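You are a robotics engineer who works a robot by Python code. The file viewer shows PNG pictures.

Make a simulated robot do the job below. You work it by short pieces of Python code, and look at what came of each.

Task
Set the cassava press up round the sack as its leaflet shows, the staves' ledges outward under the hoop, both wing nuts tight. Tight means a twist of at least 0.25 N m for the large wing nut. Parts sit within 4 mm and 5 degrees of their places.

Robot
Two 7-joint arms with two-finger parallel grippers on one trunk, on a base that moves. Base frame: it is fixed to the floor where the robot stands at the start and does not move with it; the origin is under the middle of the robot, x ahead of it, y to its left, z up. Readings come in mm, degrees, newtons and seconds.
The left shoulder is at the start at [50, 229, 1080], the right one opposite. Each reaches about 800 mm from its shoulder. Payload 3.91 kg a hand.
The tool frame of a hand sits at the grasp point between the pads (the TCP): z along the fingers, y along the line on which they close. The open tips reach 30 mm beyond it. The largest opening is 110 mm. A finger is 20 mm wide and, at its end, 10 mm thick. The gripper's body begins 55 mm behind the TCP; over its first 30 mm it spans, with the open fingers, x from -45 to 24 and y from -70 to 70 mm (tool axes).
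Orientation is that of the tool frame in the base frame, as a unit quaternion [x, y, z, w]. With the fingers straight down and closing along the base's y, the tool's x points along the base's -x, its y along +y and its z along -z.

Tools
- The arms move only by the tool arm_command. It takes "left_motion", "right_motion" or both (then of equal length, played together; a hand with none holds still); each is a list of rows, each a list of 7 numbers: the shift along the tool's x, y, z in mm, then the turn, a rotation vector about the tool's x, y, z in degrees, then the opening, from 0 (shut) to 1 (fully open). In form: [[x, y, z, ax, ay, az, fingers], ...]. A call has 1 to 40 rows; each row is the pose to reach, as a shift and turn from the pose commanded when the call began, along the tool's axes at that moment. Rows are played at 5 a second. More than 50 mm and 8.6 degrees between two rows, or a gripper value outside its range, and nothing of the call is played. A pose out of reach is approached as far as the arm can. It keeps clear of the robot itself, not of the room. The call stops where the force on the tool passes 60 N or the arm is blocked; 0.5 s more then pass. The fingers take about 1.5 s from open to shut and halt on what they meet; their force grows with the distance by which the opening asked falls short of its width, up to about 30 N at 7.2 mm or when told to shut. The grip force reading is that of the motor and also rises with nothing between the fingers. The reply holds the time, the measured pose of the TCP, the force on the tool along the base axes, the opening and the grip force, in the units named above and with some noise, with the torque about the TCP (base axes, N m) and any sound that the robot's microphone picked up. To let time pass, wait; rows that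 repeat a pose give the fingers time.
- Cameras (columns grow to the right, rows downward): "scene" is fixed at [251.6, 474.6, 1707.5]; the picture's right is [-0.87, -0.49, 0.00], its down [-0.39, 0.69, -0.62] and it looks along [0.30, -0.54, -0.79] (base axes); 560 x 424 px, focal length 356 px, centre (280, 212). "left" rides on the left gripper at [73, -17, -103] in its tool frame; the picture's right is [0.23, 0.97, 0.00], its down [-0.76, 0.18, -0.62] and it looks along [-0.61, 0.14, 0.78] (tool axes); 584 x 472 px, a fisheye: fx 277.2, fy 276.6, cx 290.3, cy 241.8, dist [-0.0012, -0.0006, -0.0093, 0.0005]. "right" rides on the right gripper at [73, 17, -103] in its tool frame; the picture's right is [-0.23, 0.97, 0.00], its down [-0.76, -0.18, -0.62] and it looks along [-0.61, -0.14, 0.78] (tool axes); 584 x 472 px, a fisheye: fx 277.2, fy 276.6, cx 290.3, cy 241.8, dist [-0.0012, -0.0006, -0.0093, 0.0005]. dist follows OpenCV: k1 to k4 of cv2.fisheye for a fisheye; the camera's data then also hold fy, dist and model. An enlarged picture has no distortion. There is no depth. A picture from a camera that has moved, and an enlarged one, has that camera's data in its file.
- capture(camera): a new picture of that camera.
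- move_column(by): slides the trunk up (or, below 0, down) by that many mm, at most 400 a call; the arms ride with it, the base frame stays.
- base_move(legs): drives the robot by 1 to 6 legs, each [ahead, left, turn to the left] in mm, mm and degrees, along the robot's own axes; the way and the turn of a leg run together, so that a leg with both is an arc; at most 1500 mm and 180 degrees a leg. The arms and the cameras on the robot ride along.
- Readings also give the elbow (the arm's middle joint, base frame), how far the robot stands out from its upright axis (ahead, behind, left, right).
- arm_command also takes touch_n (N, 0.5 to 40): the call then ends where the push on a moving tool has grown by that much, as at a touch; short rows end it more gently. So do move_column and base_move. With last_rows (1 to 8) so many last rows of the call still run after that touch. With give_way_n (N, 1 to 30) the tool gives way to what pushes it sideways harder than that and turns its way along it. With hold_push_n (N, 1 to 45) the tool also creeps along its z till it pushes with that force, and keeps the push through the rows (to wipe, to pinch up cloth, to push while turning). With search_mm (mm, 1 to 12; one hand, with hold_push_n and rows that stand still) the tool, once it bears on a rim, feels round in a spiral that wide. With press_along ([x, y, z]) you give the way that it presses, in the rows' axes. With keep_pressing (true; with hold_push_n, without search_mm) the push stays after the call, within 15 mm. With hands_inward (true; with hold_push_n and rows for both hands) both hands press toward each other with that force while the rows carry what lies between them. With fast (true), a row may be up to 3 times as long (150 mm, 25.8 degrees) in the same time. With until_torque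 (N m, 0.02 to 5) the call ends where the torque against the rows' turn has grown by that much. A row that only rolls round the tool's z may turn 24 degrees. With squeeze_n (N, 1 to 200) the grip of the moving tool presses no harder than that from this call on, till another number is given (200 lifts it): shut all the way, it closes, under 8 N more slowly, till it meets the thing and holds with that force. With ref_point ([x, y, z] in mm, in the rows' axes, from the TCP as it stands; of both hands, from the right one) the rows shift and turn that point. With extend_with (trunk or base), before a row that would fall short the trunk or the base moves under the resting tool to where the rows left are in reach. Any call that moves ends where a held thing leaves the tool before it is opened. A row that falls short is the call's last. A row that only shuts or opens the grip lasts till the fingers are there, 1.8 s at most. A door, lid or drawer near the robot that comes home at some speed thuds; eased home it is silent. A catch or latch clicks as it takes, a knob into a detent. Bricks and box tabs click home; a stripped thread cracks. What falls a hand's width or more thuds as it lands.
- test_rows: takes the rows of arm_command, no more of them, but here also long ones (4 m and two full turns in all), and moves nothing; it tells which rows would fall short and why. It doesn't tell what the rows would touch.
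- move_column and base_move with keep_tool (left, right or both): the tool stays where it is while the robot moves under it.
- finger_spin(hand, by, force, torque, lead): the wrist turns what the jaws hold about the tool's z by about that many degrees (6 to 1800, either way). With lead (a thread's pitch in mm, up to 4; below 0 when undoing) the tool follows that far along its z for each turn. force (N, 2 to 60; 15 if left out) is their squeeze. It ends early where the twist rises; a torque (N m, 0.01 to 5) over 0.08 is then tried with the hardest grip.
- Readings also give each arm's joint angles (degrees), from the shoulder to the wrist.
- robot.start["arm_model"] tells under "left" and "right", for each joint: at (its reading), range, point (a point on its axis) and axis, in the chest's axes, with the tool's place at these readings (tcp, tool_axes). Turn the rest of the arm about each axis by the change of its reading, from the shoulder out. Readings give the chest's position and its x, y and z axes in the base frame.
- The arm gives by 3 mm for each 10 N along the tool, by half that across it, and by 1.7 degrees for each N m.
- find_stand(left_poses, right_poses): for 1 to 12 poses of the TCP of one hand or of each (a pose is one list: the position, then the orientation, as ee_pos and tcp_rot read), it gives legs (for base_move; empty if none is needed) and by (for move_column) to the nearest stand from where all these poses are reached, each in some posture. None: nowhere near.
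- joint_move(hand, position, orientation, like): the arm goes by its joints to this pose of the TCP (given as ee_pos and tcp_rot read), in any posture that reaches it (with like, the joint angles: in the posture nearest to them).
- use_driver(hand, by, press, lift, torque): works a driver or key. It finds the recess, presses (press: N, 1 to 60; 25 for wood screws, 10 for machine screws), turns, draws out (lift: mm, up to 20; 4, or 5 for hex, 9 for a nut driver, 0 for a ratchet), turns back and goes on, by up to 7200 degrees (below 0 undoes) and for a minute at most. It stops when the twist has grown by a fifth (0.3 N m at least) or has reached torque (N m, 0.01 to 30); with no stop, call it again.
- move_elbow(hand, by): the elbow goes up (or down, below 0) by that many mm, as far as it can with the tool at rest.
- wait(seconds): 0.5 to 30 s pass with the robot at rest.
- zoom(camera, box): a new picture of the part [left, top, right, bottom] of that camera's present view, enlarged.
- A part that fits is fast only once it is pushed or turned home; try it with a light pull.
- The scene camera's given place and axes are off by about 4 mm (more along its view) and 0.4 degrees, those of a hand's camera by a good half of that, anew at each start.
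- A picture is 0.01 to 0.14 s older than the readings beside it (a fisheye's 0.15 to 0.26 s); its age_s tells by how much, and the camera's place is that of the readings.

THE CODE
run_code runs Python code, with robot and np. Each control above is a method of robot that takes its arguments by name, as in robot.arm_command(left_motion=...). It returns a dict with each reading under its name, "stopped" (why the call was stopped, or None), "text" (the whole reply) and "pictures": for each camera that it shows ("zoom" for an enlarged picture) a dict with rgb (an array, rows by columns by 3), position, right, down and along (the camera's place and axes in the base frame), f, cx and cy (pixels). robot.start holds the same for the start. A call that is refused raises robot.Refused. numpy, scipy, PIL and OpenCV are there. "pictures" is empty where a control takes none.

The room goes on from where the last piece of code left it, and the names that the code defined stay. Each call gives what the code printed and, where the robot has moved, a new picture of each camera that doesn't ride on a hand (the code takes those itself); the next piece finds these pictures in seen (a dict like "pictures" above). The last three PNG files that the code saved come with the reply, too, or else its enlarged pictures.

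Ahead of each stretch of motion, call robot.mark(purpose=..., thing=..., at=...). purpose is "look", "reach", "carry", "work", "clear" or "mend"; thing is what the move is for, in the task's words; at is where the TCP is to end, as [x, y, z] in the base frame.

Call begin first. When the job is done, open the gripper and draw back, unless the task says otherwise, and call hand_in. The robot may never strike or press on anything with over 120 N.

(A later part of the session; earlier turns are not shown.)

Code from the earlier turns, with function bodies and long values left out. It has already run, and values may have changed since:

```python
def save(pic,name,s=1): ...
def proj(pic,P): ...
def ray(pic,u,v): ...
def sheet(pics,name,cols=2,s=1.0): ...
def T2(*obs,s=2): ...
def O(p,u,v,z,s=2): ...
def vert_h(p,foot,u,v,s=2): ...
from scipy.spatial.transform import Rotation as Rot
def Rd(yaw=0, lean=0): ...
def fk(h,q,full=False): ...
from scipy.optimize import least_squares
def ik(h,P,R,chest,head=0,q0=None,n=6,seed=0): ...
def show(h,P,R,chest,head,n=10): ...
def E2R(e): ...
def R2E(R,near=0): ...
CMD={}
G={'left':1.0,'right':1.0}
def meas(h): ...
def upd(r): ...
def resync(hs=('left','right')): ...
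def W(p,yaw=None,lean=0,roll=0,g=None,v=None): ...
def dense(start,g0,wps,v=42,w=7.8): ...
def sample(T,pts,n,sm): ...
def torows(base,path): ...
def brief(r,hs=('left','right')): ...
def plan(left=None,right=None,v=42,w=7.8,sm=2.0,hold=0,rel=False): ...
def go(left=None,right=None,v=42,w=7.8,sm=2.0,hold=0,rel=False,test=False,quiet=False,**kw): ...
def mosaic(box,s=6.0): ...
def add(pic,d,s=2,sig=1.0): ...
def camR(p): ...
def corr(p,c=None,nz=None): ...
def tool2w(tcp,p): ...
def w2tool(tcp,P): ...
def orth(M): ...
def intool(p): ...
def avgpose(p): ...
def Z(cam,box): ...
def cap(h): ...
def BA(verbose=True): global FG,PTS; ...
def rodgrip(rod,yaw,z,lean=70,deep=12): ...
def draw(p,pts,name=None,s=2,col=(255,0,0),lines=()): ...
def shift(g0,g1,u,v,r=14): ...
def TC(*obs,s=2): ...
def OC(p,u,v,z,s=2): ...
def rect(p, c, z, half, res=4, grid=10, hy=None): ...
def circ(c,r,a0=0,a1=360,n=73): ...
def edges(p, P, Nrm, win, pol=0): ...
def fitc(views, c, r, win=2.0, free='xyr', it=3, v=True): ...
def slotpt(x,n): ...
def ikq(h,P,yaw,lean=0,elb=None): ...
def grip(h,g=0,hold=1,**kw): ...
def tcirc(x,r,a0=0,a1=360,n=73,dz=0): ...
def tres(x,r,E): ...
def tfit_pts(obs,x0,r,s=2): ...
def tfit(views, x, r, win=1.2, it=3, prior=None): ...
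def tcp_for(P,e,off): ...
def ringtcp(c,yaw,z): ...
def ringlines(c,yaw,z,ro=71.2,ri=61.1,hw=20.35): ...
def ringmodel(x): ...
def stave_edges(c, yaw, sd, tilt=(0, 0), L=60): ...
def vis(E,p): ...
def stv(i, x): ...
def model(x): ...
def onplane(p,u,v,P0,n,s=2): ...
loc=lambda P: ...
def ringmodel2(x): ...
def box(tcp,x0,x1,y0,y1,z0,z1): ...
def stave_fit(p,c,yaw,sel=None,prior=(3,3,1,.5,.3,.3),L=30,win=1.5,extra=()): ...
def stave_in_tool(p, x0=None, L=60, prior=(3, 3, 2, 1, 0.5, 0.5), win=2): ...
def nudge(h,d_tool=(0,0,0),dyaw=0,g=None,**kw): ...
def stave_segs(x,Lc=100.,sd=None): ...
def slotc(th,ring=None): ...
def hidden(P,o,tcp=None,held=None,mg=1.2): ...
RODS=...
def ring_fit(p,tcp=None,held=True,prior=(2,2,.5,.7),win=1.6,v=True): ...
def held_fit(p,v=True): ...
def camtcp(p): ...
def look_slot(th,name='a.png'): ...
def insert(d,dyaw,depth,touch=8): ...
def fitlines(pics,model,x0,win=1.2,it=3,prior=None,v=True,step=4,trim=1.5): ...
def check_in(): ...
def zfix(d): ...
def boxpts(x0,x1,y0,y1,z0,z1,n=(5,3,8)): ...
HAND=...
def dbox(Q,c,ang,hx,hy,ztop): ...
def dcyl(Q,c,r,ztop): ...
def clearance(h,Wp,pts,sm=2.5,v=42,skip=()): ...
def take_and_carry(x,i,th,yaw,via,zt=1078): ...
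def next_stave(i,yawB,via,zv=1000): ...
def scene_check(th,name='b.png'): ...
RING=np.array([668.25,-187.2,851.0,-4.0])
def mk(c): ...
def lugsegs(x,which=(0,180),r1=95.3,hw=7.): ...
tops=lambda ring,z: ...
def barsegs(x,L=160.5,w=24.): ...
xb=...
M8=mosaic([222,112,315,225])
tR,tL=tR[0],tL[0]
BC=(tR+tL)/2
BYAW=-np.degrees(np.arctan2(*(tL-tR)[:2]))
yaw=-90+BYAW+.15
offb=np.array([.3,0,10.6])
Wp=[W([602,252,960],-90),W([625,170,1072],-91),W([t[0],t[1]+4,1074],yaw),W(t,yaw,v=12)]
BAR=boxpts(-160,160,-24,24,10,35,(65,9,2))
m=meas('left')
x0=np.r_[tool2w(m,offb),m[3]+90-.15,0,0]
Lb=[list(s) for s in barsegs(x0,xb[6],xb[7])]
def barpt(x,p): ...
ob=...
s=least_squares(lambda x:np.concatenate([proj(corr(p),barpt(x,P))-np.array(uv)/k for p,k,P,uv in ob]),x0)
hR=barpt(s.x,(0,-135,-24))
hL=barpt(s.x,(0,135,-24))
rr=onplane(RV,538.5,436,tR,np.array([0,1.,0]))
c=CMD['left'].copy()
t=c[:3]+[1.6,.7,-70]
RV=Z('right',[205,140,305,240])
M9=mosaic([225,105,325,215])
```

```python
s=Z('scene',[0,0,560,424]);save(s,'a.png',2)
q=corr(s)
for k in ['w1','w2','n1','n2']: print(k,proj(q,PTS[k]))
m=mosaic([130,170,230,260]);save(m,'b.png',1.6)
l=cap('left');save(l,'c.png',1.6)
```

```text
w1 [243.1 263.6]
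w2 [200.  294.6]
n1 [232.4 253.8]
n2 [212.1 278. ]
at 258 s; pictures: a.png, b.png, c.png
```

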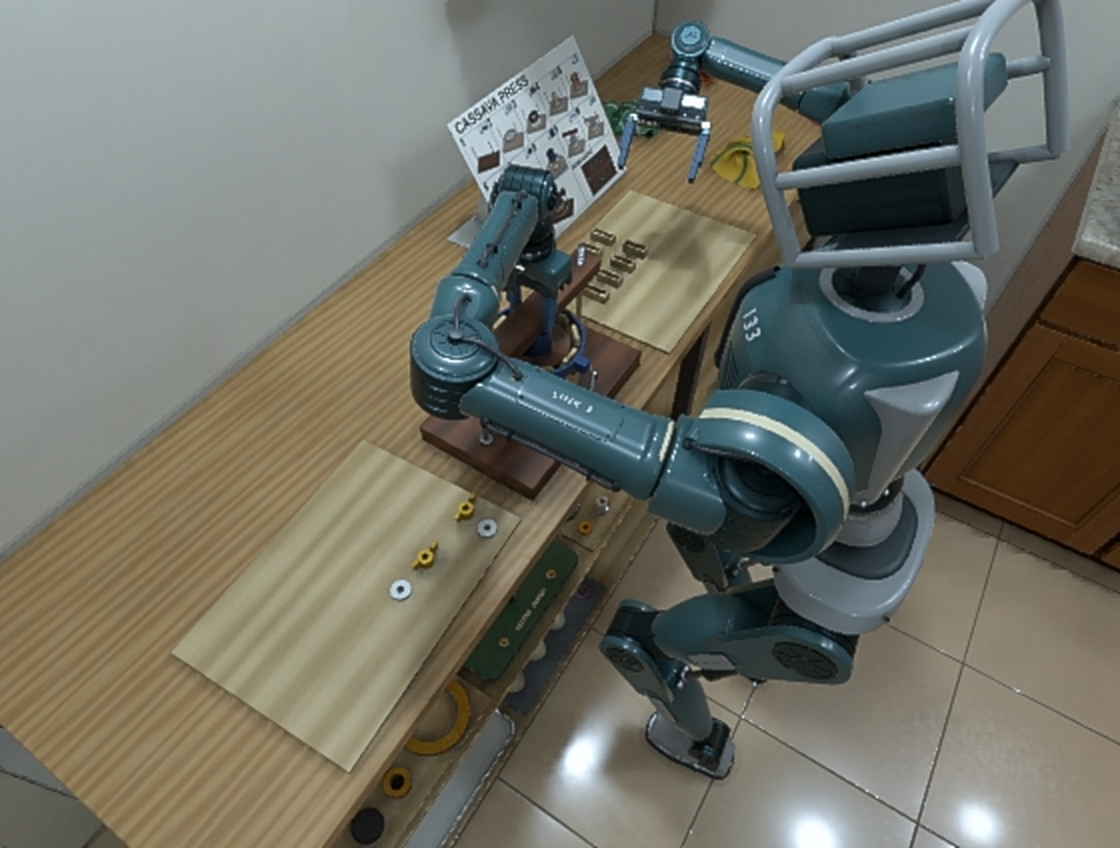

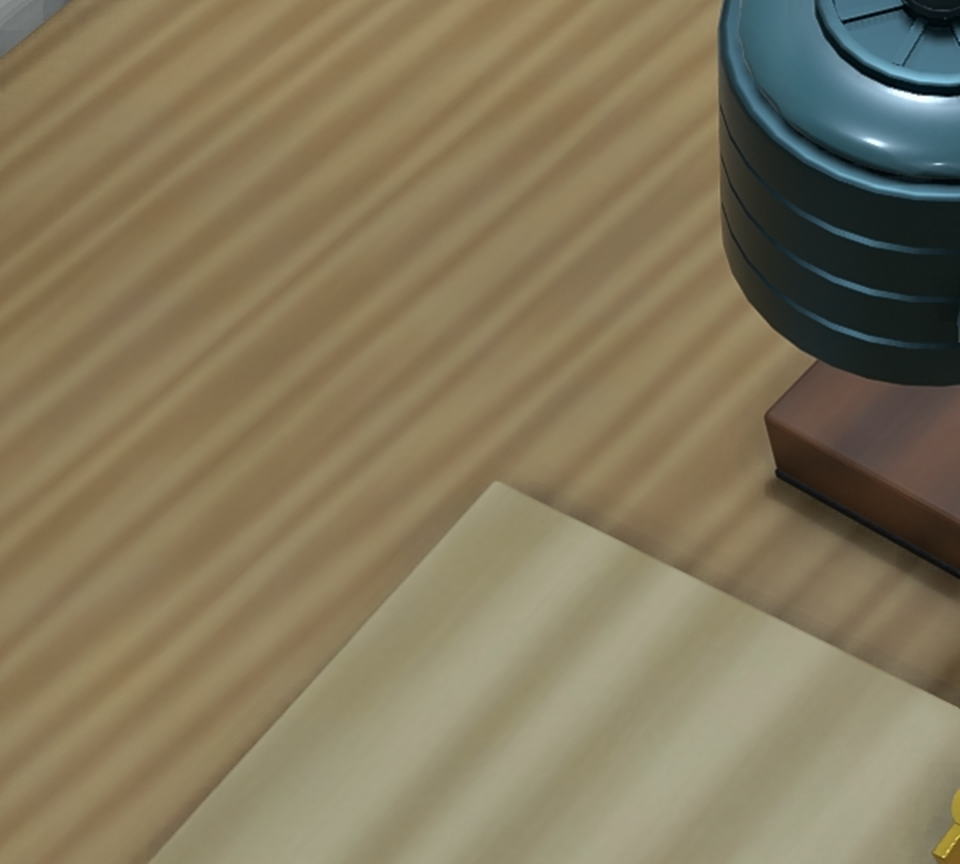

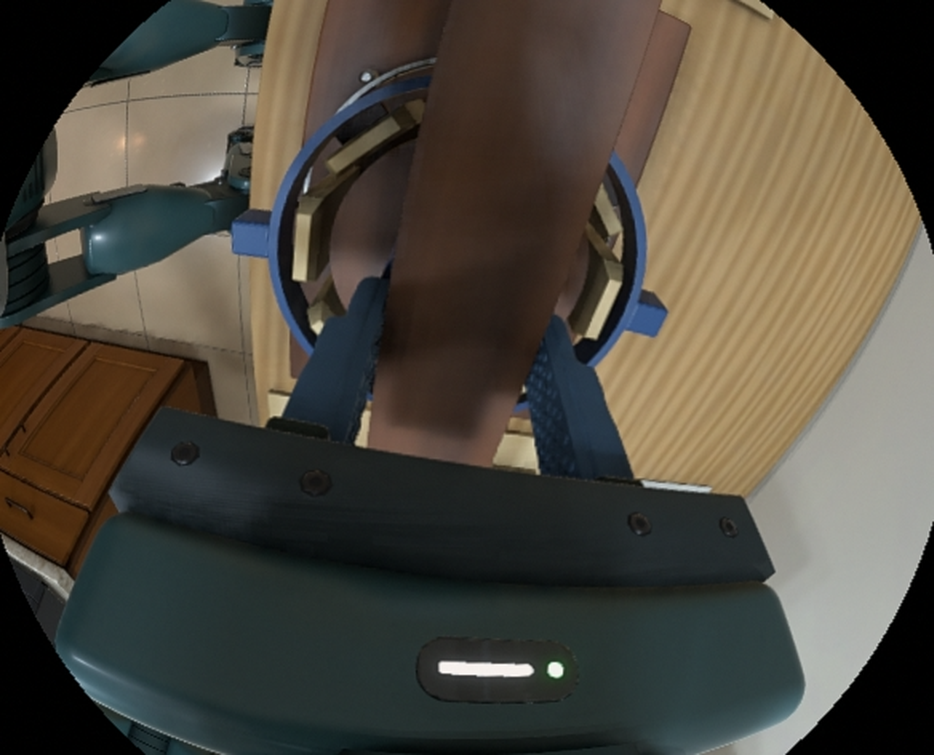

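```python
mT=mosaic([188,240,258,305]);save(mT,'a.png',2.4)
print(corr(mT)['position'])
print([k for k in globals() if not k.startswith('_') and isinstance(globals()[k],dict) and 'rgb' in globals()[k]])
```

```text
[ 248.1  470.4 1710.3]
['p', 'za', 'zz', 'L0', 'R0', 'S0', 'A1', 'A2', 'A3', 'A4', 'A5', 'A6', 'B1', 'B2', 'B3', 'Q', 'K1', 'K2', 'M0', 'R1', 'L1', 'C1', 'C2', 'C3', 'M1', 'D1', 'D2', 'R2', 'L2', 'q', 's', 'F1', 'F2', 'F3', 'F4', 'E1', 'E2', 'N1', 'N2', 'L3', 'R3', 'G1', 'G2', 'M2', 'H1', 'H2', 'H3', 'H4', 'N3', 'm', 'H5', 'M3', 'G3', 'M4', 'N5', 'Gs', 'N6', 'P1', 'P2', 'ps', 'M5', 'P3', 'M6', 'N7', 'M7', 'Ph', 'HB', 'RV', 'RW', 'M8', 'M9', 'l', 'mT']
at 258 s; pictures: a.png
```

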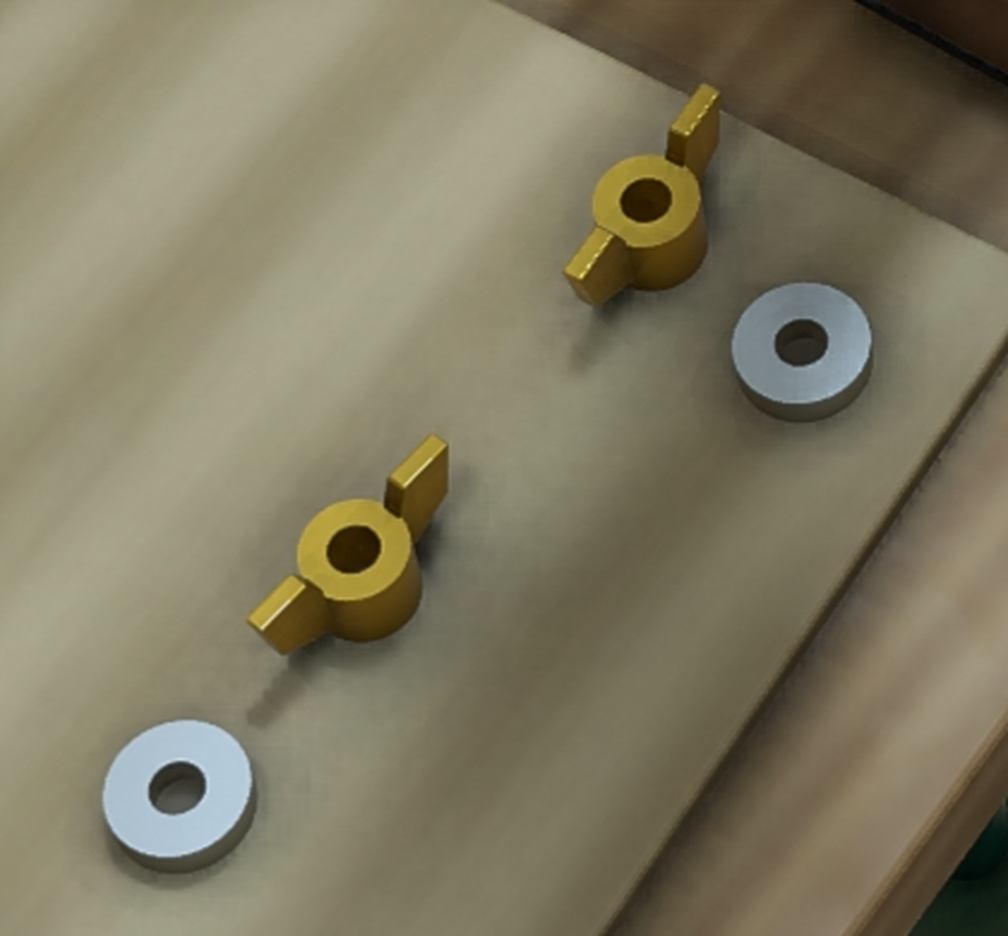

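```python
w1=fitc([(mT,0,360)],[602.7,67.5,795.3],14,1.5,'xyr');w1h=fitc([(mT,0,360)],w1[:3],5.4,1.,'xyr')
w2=fitc([(mT,0,360)],[652.8,208.4,795.3],14,1.5,'xyr');w2h=fitc([(mT,0,360)],w2[:3],5.4,1.,'xyr')
n1h=fitc([(mT,0,360)],[644.3,60,805.8],5.2,1.,'xyr');n1=fitc([(mT,-60,60),(mT,120,240)],n1h[:3],11,1.,'xyr')
n2h=fitc([(mT,0,360)],[649.4,154,805.8],5.2,1.,'xyr');n2=fitc([(mT,-60,60),(mT,120,240)],n2h[:3],11,1.,'xyr')
f=lambda u,v,z: OC(mT,u,v,z,2.4).round(1)
for z in (812,815,818):
    a=f(711,87,z);b=f(572,269,z);c=f(440,438,z);d=f(256,620,z)
    print(z,a,b,(a+b)/2,np.degrees(np.arctan2(*(b-a)[1::-1])),np.linalg.norm(b-a),'|',c,d,(c+d)/2,np.degrees(np.arctan2(*(d-c)[1::-1])),np.linalg.norm(d-c))
```

```text
circle [600.69, 67.69, 795.3, 14.08] n 90 med 0.04
circle [600.72, 67.69, 795.3, 5.47] n 90 med 0.03
circle [652.31, 208.23, 795.3, 14.1] n 90 med 0.03
circle [652.31, 208.23, 795.3, 5.48] n 90 med 0.03
circle [642.68, 59.83, 805.8, 5.28] n 90 med 0.03
circle [642.65, 59.83, 805.8, 11.05] n 60 med 0.03
circle [648.12, 153.91, 805.8, 5.26] n 90 med 0.03
circle [648.09, 153.88, 805.8, 11.07] n 60 med 0.03
812 [643.6  33.3 812. ] [644.   83.4 812. ] [643.8  58.4 812. ] 89.54255838623322 50.10159678094104 | [644.9 127.9 812. ] [652.9 177.6 812. ] [648.9 152.8 812. ] 80.85577650004983 50.339745728400324
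815 [642.2  34.8 815. ] [642.7  84.7 815. ] [642.5  59.8 815. ] 89.42591320534217 49.902504947146696 | [643.6 129.  815. ] [651.6 178.6 815. ] [647.6 153.8 815. ] 80.8376529542783 50.24101909794425
818 [640.9  36.3 818. ] [641.4  85.9 818. ] [641.1  61.1 818. ] 89.42244114068855 49.602520097269256 | [642.3 130.2 818. ] [650.2 179.5 818. ] [646.2 154.8 818. ] 80.89612547334639 49.928949518290516
at 258 s; pictures: none, as the robot has not moved
```

```python
c=CMD['left'].copy()
BARP=c.copy()
robot.mark(purpose='clear',thing='bar',at=[669.5,-187.8,1032])
r=grip('left',0.57,hold=0)
Wp=[W([c[0],c[1],1036],c[3],g=0.57,v=25),W([612,-90,1042],-62,g=0.4),W([600.7,60,1000],-10,g=0.4),W([600.7,67.7,960],0,g=0.4),W([600.7,67.7,848],0,g=0.4,v=36)]
def dbar(Q):
    return dbox(Q,np.array([668.7,-187.3]),-3.57,24,160,985)
print(clearance('left',Wp,HAND,sm=2.5))
go(left=Wp,sm=2.5,test=True)
```

```text
t 259.1 stopped: None
  left [ 669.7 -187.8  995.8  -93.4   -0.     0. ] F [-0.4  0.   0.4] T [-0.02, 0.0, 0.0] w 62.6 gf 0.1 q [100, 13, -92, 88, 99, -90, -16]
  >> left joints allow a turn about the tool's z of: [150.0, -190.0] | stops so far: 1
{}
20 rows: every row is in reach
at 259 s; pictures: scene
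```

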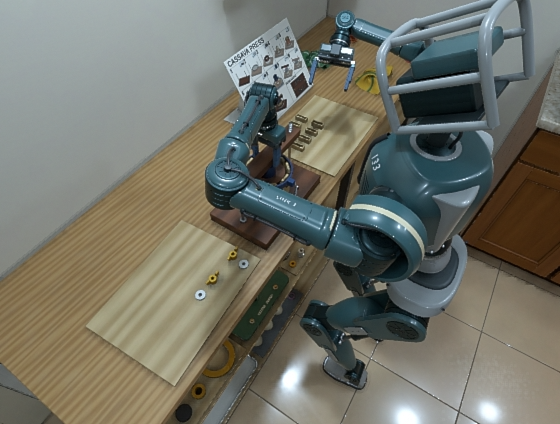

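```python
def bx(x,y,z,n=5):
    return np.array([[a,b,c_] for a in np.linspace(*x,n) for b in np.linspace(*y,n) for c_ in np.linspace(*z,n)])
def handpts(g):
    h=55*g
    return np.vstack([bx((-10,10),(h,h+10),(0,31)),bx((-10,10),(-h-10,-h),(0,31)),bx((-10,10),(h,h+16),(-55,0)),bx((-10,10),(-h-16,-h),(-55,0)),
                      bx((-45,24),(-70,70),(-85,-55),7),bx((-48,48),(-70,70),(-160,-85),7),bx((60,102),(-45,10),(-140,-88))])
def clr2(h,Wp,sm=2.5,v=42,extra=None,start=None):
    b,p=plan(**{h:Wp},sm=sm,v=v);path=np.vstack([np.r_[b[h],G[h]],p[h]]);out={}
    for a_,b_ in zip(path,path[1:]):
        for s_ in(.25,.5,.75,1):
            e=a_+(b_-a_)*s_;P=handpts(e[6])
            if extra is not None: P=np.vstack([P,extra])
            Q=tool2w(e[:6],P);D={'rod%d'%i:dcyl(Q,r_,5,1017).min() for i,r_ in enumerate(RODS)}
            D['bar']=dbar(Q).min();D['hoop']=dcyl(Q,RING,100,935).min();D['base']=dbox(Q,np.array([668.7,-187.3]),-3.57,100,170,814).min()
            for k,d_ in D.items(): out[k]=min(out.get(k,999),round(float(d_),1))
    return {k:d_ for k,d_ in out.items() if d_<40},len(p[h])
cl=clr2('left',Wp);print(cl)
if min(cl[0].values())>4:
    robot.mark(purpose='reach',thing='washer',at=[600.7,67.7,820.5])
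    r=go(left=Wp,sm=2.5,hold=1)
    La=Z('left',[200,90,380,270]);draw(La,[w1[:3]],'a.png',2,lines=[circ(w1[:3],14.1)])
    Lf=cap('left');save(Lf,'b.png',1.6)
    Rb=Z('right',[185,120,325,260]);save(Rb,'c.png',1.6)
```

```text
({'rod0': 30.1, 'bar': 6.5, 'hoop': 30.7}, 20)
t 263.5 stopped: None
  left [600.   68.7 846.9  -0.1   0.   -0.2] F [ 0.7 -0.3 -0.2] T [0.03, -0.02, 0.0] w 44.4 gf 0.2 q [89, 61, -109, 121, 80, -74, 64]
  >> left joints allow a turn about the tool's z of: [230.0, -110.0] | stops so far: 1
at 264 s; pictures: scene, a.png, b.png, c.png
```

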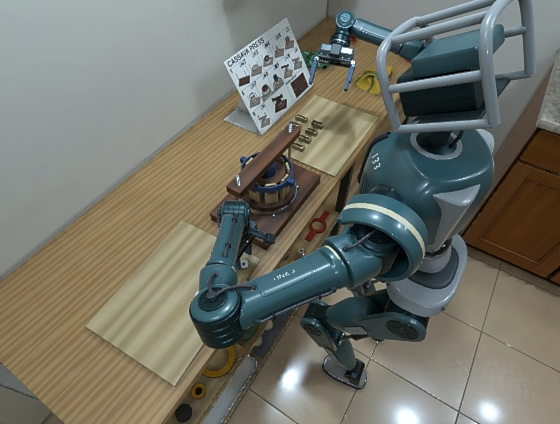

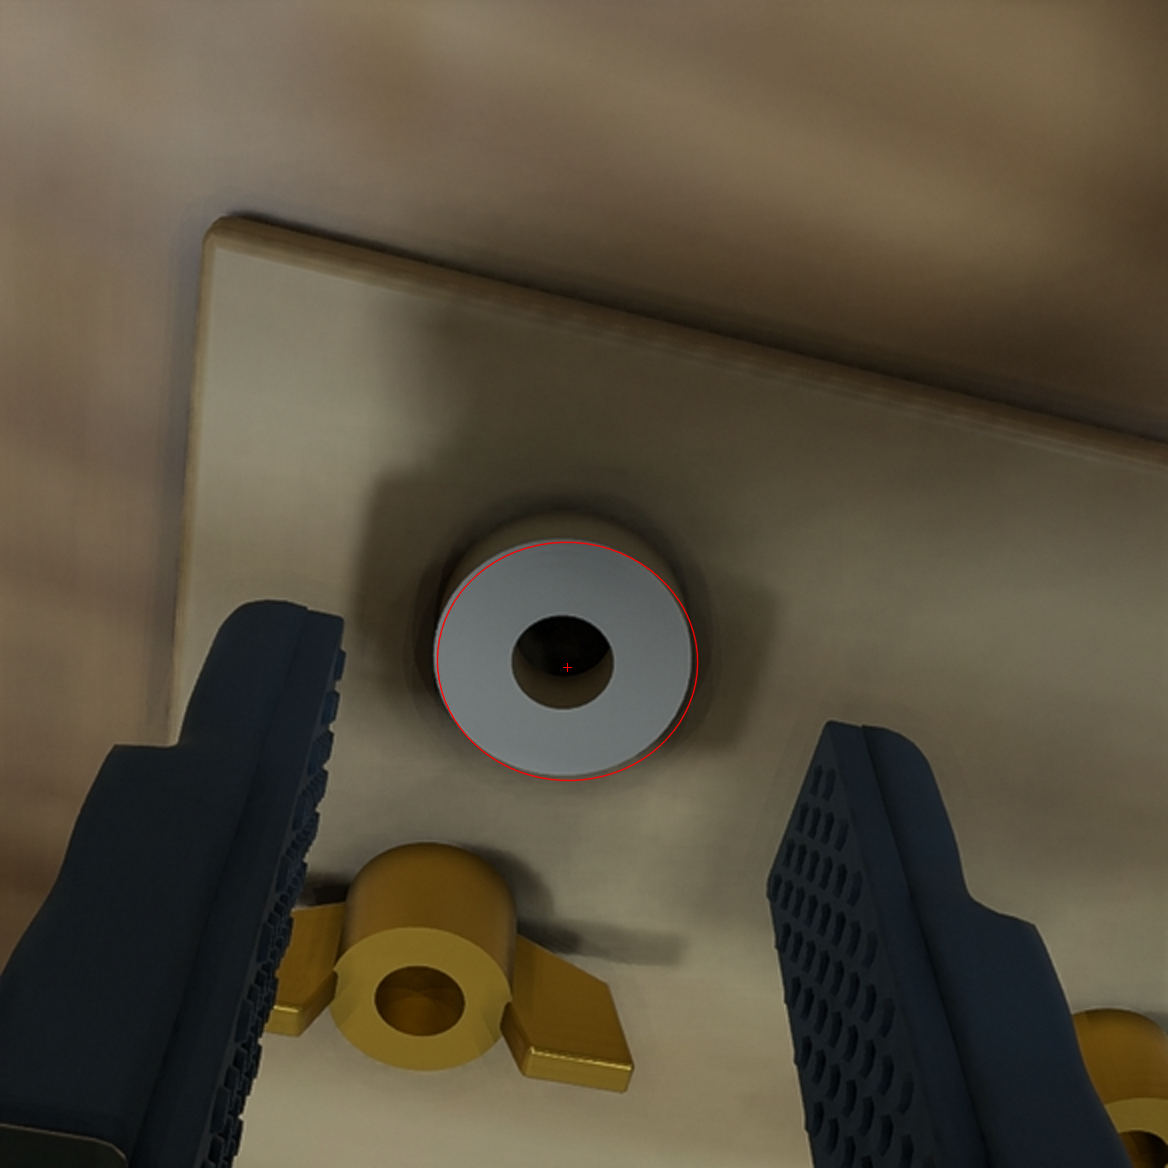

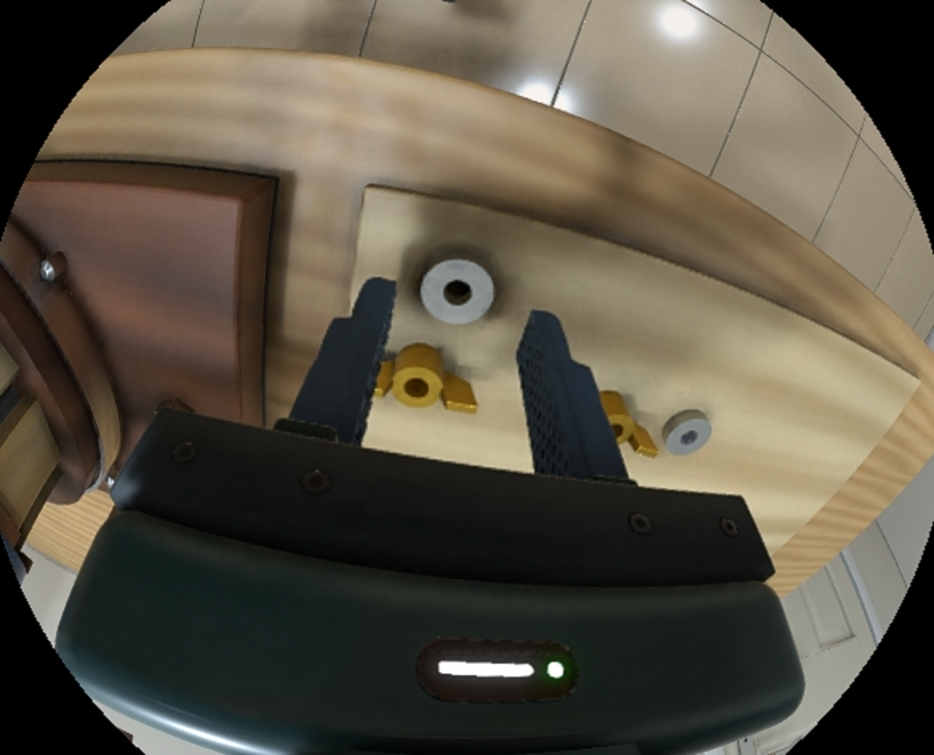

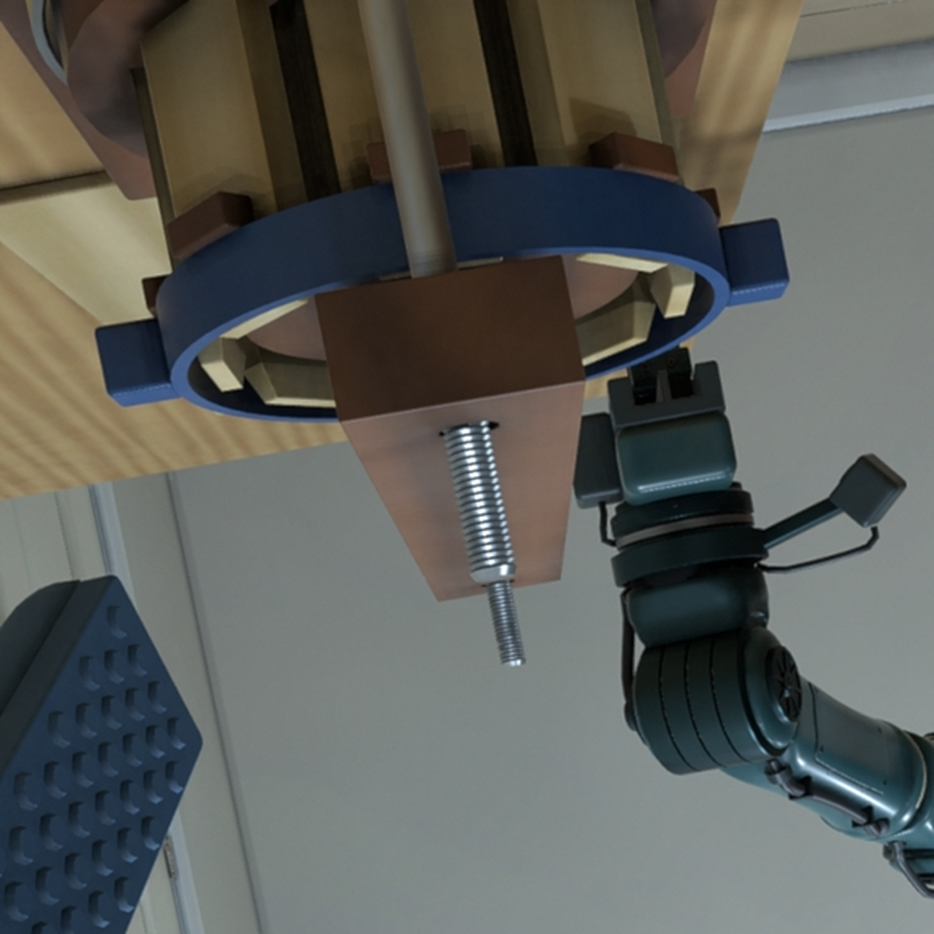

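```python
a=fitc([(La,0,360)],w1[:3],14.08,1.5,'xy');ah=fitc([(La,0,360)],a[:3],5.47,1.0,'xyr')
a2=fitc([(La,0,360)],a[:3],14.0,1.0,'xyz')
print('tcp',camtcp(La).round(2),'rel',w2tool(camtcp(La),a2[:3]))
# bottom edge (near side, toward -x)
b=fitc([(La,150,210)],[a2[0],a2[1],a2[2]-7.5],14.0,1.0,'z')
print('thick',a2[2]-b[2])
# nut
nb=fitc([(La,0,360)],n1h[:3],5.27,1.5,'xy');nb2=fitc([(La,0,360),(mT,0,360)],nb[:3],5.27,1.,'xyz')
nbb=fitc([(La,140,200)],[nb[0],nb[1],788],11.0,1.5,'z')
q=corr(La)
def onx(u,v,x):
    d=ray(q,u/2,v/2);o=np.array(q['position']);return (o+d*(x-o[0])/d[0]).round(1)
for nm,(u,v) in dict(top_out=(634,1066),top_in=(530,1047),low_out=(607,985),low_in=(518,937)).items():
    print(nm,onx(u,v,nb[0]-3)-[nb[0],nb[1],nbb[2]])
```

```text
circle [600.31, 67.06, 795.3, 14.08] n 90 med 0.14
circle [600.33, 67.07, 795.3, 5.53] n 90 med 0.01
circle [600.64, 67.13, 794.63, 14.0] n 90 med 0.01
tcp [599.7  67.9 846.5  -0.   -0.1  -0.2] rel [-1.  -0.5 51.8]
circle [600.64, 67.13, 788.39, 14.0] n 14 med 0.08
thick 6.23808539938625
circle [641.81, 59.12, 805.8, 5.27] n 90 med 0.06
circle [643.34, 59.12, 804.11, 5.27] n 180 med 0.08
circle [641.81, 59.12, 788.16, 11.0] n 13 med 0.03
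top_out [-3.  25.2 25.9]
top_in [-3.  13.  25.8]
low_out [-3.  22.2 11.7]
low_in [-3.  10.8  5.3]
at 264 s; pictures: none, as the robot has not moved
```

```python
robot.mark(purpose='reach',thing='washer',at=[600.7,67.2,820.5])
r=nudge('left',(-0.9,-0.5,26.6),g=0.36,v=12,sm=1.5,touch_n=3)
if not r['stopped']:
    r=grip('left',0,hold=1)
Lb=Z('left',[200,110,380,290]);save(Lb,'a.png',1.6)
```

```text
t 265.2 stopped: None
  left [603.   67.8 821.1   0.   -0.   -0.2] F [-0.2 -0.9  0.7] T [0.0, -0.01, -0.02] w 39.5 gf 0.1 q [86, 59, -110, 118, 77, -71, 64]
  >> left joints allow a turn about the tool's z of: [230.0, -110.0] | stops so far: 1
t 266.2 stopped: None
  left [603.   67.7 821.2   0.   -0.   -0.2] F [-0.2 -0.6 -0.2] T [0.0, 0.01, 0.01] w 26.5 gf 30.0 q [86, 59, -110, 118, 77, -71, 64]
  >> left joints allow a turn about the tool's z of: [230.0, -110.0] | stops so far: 1
at 266 s; pictures: scene, a.png
```

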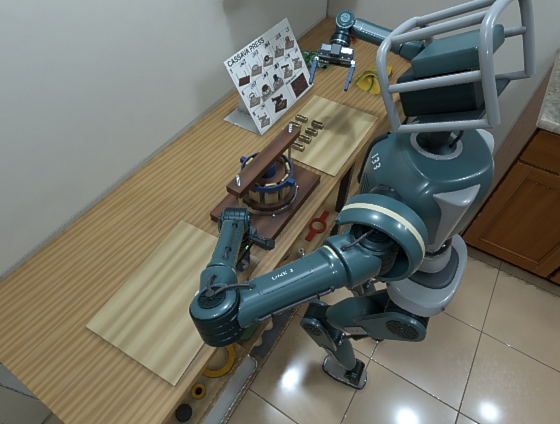

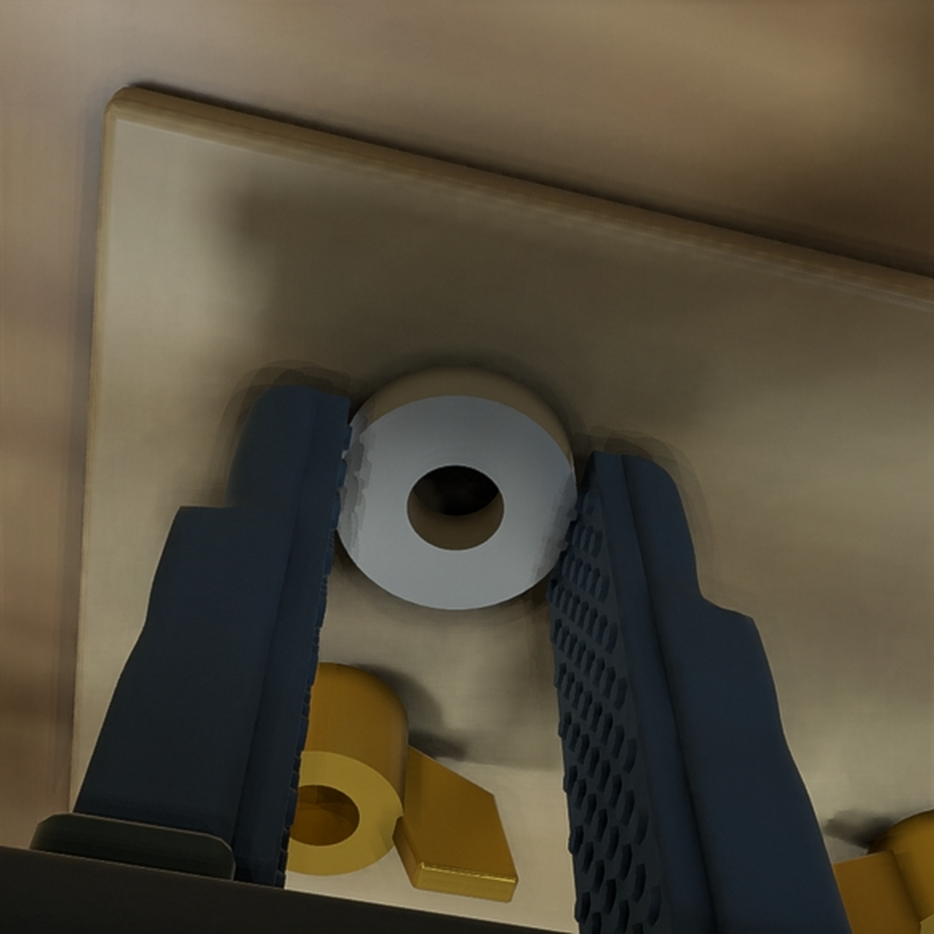

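```python
def inhand(p,c0,r,arcs,win=1.2,free='xyz'):
    T=camtcp(p);T2=T.copy()
    a=fitc([(p,a0,a1) for a0,a1 in arcs],tool2w(T,c0),r,win,free,v=False);return w2tool(T,a[:3]),a
o,a=inhand(Lb,[0,0,25.5],5.5,[(0,360)],2.0,'xy');print(o)
o,a=inhand(Lb,o,14.0,[(-50,50),(130,230)],1.5,'xyz');print('outer',o,a)
oh,ah=inhand(Lb,o,5.5,[(0,360)],1.0,'xyr');print('hole',oh,ah)
OW=o.copy()
# carry: washer bottom 5 mm over the right rod's tip
e=[-3.5,0,0]
Pt=tcp_for([tR[0],tR[1],tR[2]+5+6],e,OW);print(Pt)
c=CMD['left'].copy()
Wp=[W([c[0],c[1],900],0,v=30),W([c[0]+3,c[1]-5,1000],0),W([625,-20,1068],-1),W([Pt[0]-6,Pt[1]+40,1072],-3),W([Pt[0],Pt[1],1068],-3.5,v=25),W(Pt,-3.5,v=12)]
cl=clr2('left',Wp,extra=bx((-14,14),(-14,14),(25,32)));print(cl)
go(left=Wp,sm=2.5,test=True)
```

```text
[ 1.1 -0.  25.5]
outer [ 1.3 -0.1 25.1] [600.6  67.1 795.3  14. ]
hole [ 1.3 -0.1 25.1] [600.6  67.1 795.3   5.6]
[ 661.6 -321.6 1052.6]
({'rod0': 33.7, 'rod1': 3.6, 'bar': 22.8}, 20)
20 rows: every row is in reach
at 266 s; pictures: scene
```

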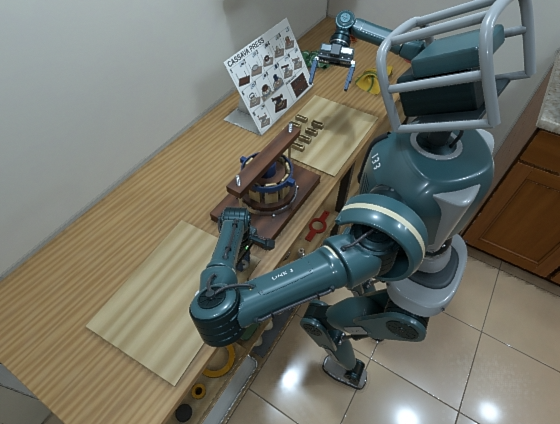

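```python
robot.mark(purpose='carry',thing='washer',at=[661.6,-321.6,1017])
r=go(left=Wp,sm=2.5,hold=1)
La=Z('left',[230,110,350,250]);draw(La,[tR],'a.png',1.7,lines=[circ(tR,5),circ(tR-[0,0,31.6],5)])
Ra=Z('right',[225,175,295,245]);draw(Ra,[tR],'b.png',1.7,lines=[circ(tR,5),circ(tool2w(camtcp(La),OW),14)])
```

```text
t 270.5 stopped: None
  left [ 661.9 -321.6 1052.2   -3.8    0.    -0.1] F [-0.6  0.  -0.6] T [0.0, 0.0, -0.01] w 26.5 gf 29.9 q [108, -14, -94, 57, 109, -93, 70]
  >> left joints allow a turn about the tool's z of: [240.0, -110.0] | stops so far: 1
at 271 s; pictures: scene, a.png, b.png
```

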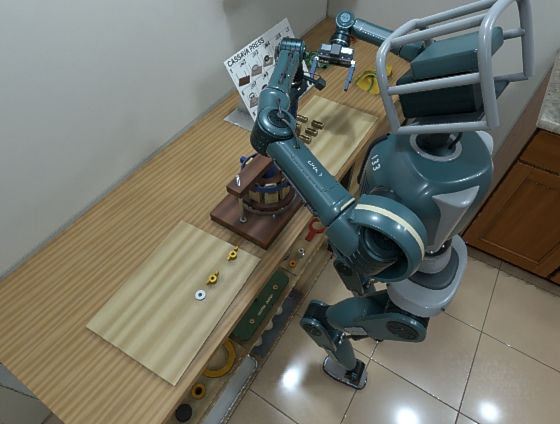

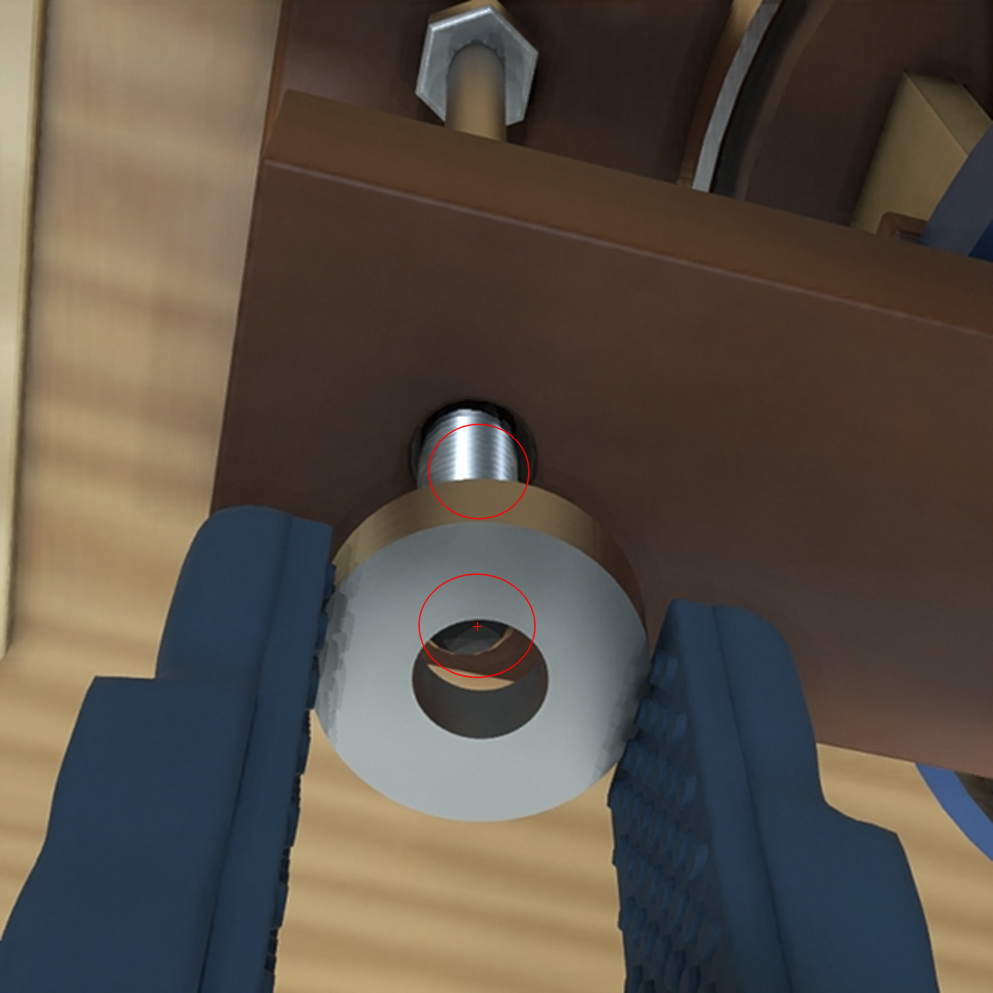

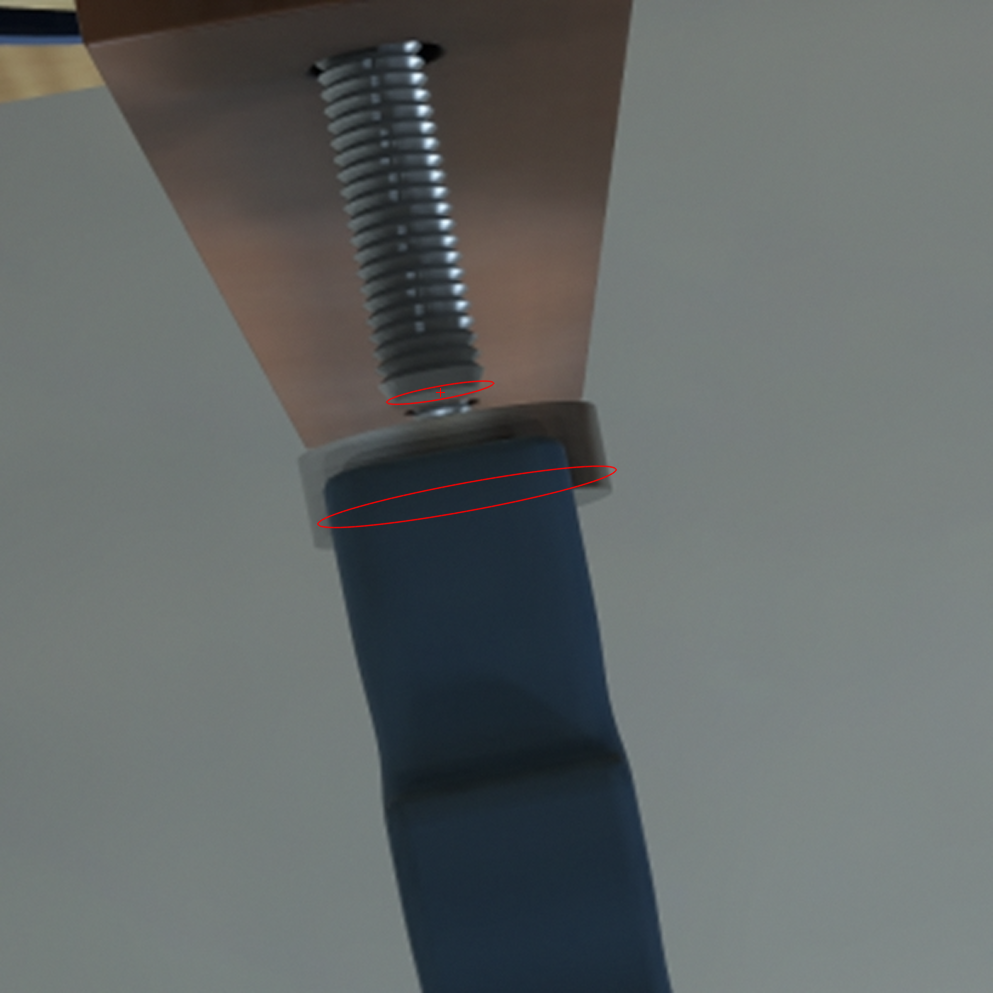

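```python
def onvp(p,u,v,P0,s=1.7):
    # point on the vertical plane through P0 that faces the camera; returns (sideways offset, z)
    q=corr(p);o=np.array(q['position']);n=np.array(P0,float)-o;n[2]=0;n/=np.linalg.norm(n);t=np.array([n[1],-n[0],0])
    d=ray(q,u/s,v/s);P=o+d*((P0-o)@n)/(d@n);return np.array([(P-P0)@t,P[2]]),t
for nm,uv in dict(rl0=(320,78),rr0=(428,62),rl1=(378,382),rr1=(483,368),tipl=(395,402),tipr=(473,388),wlb=(299,456),wlt=(315,547),wrb=(594,402),wrt=(611,490)).items():
    a,t=onvp(Ra,*uv,tR);print(nm,a.round(2))
print(t)
o,a=inhand(La,OW,14.0,[(-50,50),(130,230)],1.5,'xyz');print('outer',o,a)
oh,ah=inhand(La,o,5.5,[(0,360)],1.0,'xyr');print('hole',oh,ah)
for nm,uv in dict(l=(418,475),r=(519,470),tipfar=(468,655),wl=(313,675),wr=(650,675)).items():
    b,t2=onvp(La,*uv,a[:3]);print(nm,b.round(2))
print(t2)
print(OC(La,468,655,1016,1.7))
```

```text
rl0 [  5.2 986.1]
rr0 [ -4.8 986.4]
rl1 [   5.4 1014.5]
rr1 [  -4.3 1014.9]
tipl [   4.3 1016.5]
tipr [  -3.  1016.6]
wlb [  13.9 1019.9]
wlt [  14.1 1028.3]
wrb [ -13.8 1019.8]
wrt [ -13.8 1028.1]
[ 1.  -0.1  0. ]
outer [ 1.3 -0.1 25.1] [ 659.8 -321.3 1026.4   14. ]
hole [ 1.3 -0.1 25.1] [ 659.7 -321.3 1026.4    5.6]
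l [  6.3 986.8]
r [ -3.7 985.4]
tipfar [   1.1 1022.2]
wl [  13.7 1025.8]
wr [ -13.9 1025.2]
[ 0.1 -1.   0. ]
[ 663.4 -321.9 1016. ]
at 271 s; pictures: none, as the robot has not moved
```

```python
c=CMD['left'].copy();P=c[:3]+[0.35,-1.2,0]
Wp=[W(P-[0,0,1.5],c[3],v=1.2),W(P-[0,0,8],c[3],v=2.5),W(P-[0,0,35],c[3],v=5)]
r=go(left=Wp,sm=1.5,touch_n=4)
La=Z('left',[230,110,350,250]);save(La,'a.png',1.5)
Ra=Z('right',[215,155,295,235]);save(Ra,'b.png',1.5)
```

```text
t 273.2 stopped: None
  left [ 662.8 -322.6 1019.2   -3.6   -0.     0. ] F [ 0.1 -0.5 -0.8] T [0.0, -0.01, 0.0] w 26.5 gf 29.6 q [104, -13, -95, 59, 106, -90, 70]
  >> left joints allow a turn about the tool's z of: [240.0, -100.0] | stops so far: 1
at 273 s; pictures: scene, a.png, b.png
```

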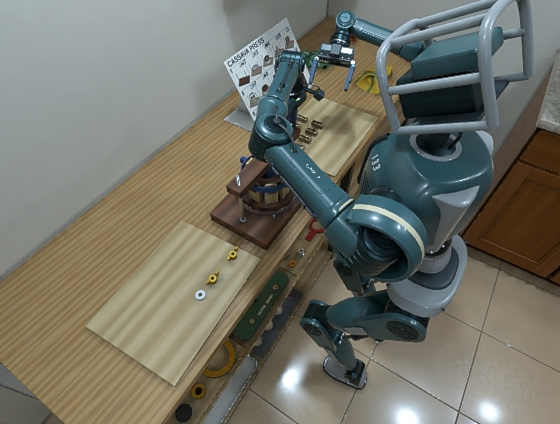

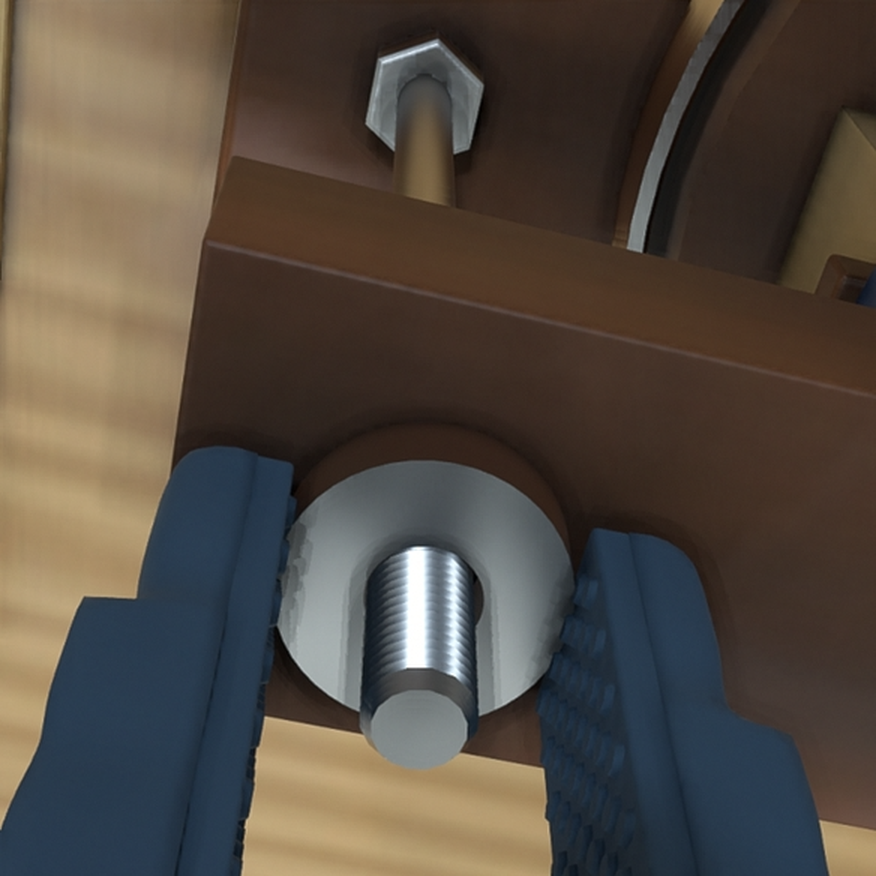

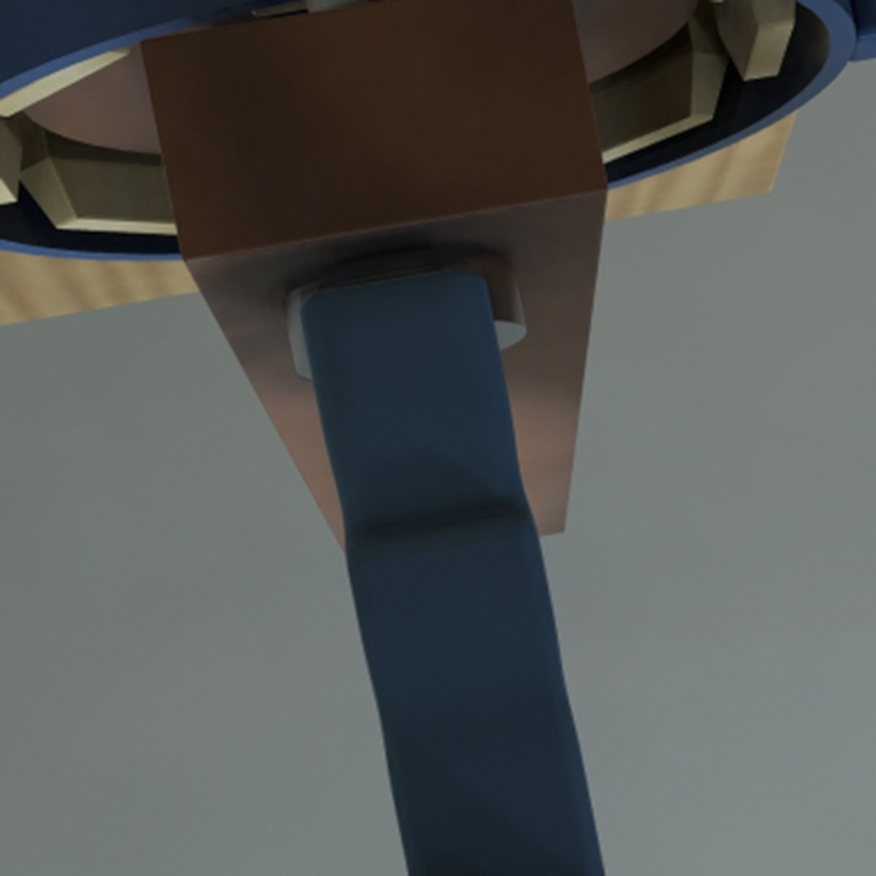

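```python
T=camtcp(La)
c0=OC(La,419,728,1016.5,1.5)
a=fitc([(La,0,360)],c0,3.7,0.8,'xyr');print('rod tip in tool',w2tool(T,a[:3]),'tcp',T.round(2),'cmd',CMD['left'])
RODR_CMD=CMD['left'][:3]+E2R(CMD['left'][3:]).apply(w2tool(T,a[:3]));print(RODR_CMD)
c=CMD['left'].copy()
robot.mark(purpose='carry',thing='washer',at=[c[0],c[1],c[2]-1.2])
r=go(left=[W(c[:3]-[0,0,1.2],c[3],v=2)],sm=0.5,quiet=True,touch_n=3)
robot.mark(purpose='clear',thing='washer',at=[c[0],c[1],1065])
r=grip('left',0.37,hold=0)
c=CMD['left'].copy()
Wp=[W([c[0],c[1],1066],c[3],v=22),W([650,-200,1075],-15),W([648,0,1072],-35),W([652.3,170,990],-55),W([652.3,208.2,920],-60),W([652.3,208.2,846],-60,v=32)]
cl=clr2('left',Wp);print(cl)
go(left=Wp,sm=2.5,test=True)
```

```text
circle [659.8, -322.99, 1016.5, 3.95] n 89 med 0.02
rod tip in tool [ 2.2 -0.6  2.7] tcp [ 662.1 -322.5 1019.2   -3.6    0.     0.1] cmd [ 661.9 -322.8 1017.6   -3.5    0.     0. ]
[ 659.7 -323.2 1014.9]
t 274.5 stopped: None
  left [ 661.9 -322.6 1016.3   -3.6   -0.     0. ] F [-0.4  0.3  0.3] T [0.0, 0.02, -0.01] w 40.5 gf 0.1 q [104, -13, -95, 59, 106, -90, 71]
  >> left joints allow a turn about the tool's z of: [240.0, -100.0] | stops so far: 1
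({'rod0': 25.2, 'rod1': 10.8, 'bar': 1.3}, 22)
22 rows: every row is in reach
at 275 s; pictures: scene
```

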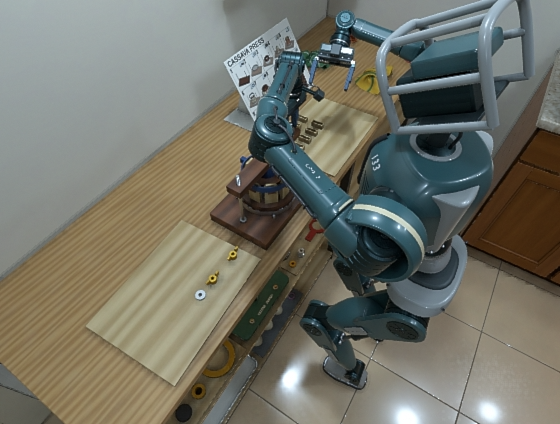

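```python
robot.mark(purpose='reach',thing='washer',at=[652.3,208.2,820.5])
r=go(left=Wp,sm=2.5,hold=1)
La=Z('left',[200,90,380,270]);draw(La,[w2[:3]],'a.png',1.6,lines=[circ(w2[:3],14.1)])
a=fitc([(La,0,360)],[w2[0],w2[1],794.8],14.0,2.5,'xy');a2=fitc([(La,0,360)],a[:3],14.0,1.0,'xyz')
rel=w2tool(camtcp(La),a2[:3]);print('tcp',camtcp(La).round(2),'rel',rel)
Rb=Z('right',[215,155,305,245]);save(Rb,'b.png',1.5)
```

```text
t 279.2 stopped: None
  left [653.3 209.5 844.4 -60.2  -0.2   0. ] F [ 0.8 -0.6 -0.2] T [-0.03, 0.01, 0.03] w 40.5 gf 0.0 q [84, 73, -101, 102, 85, -74, -27]
  >> left joints allow a turn about the tool's z of: [140.0, -200.0] | stops so far: 1
circle [650.76, 209.84, 794.8, 14.0] n 90 med 0.24
circle [651.67, 208.86, 792.16, 14.0] n 90 med 0.01
tcp [653.  210.3 843.6 -60.1  -0.1  -0. ] rel [-0.7 -1.9 51.4]
at 279 s; pictures: scene, a.png, b.png
```

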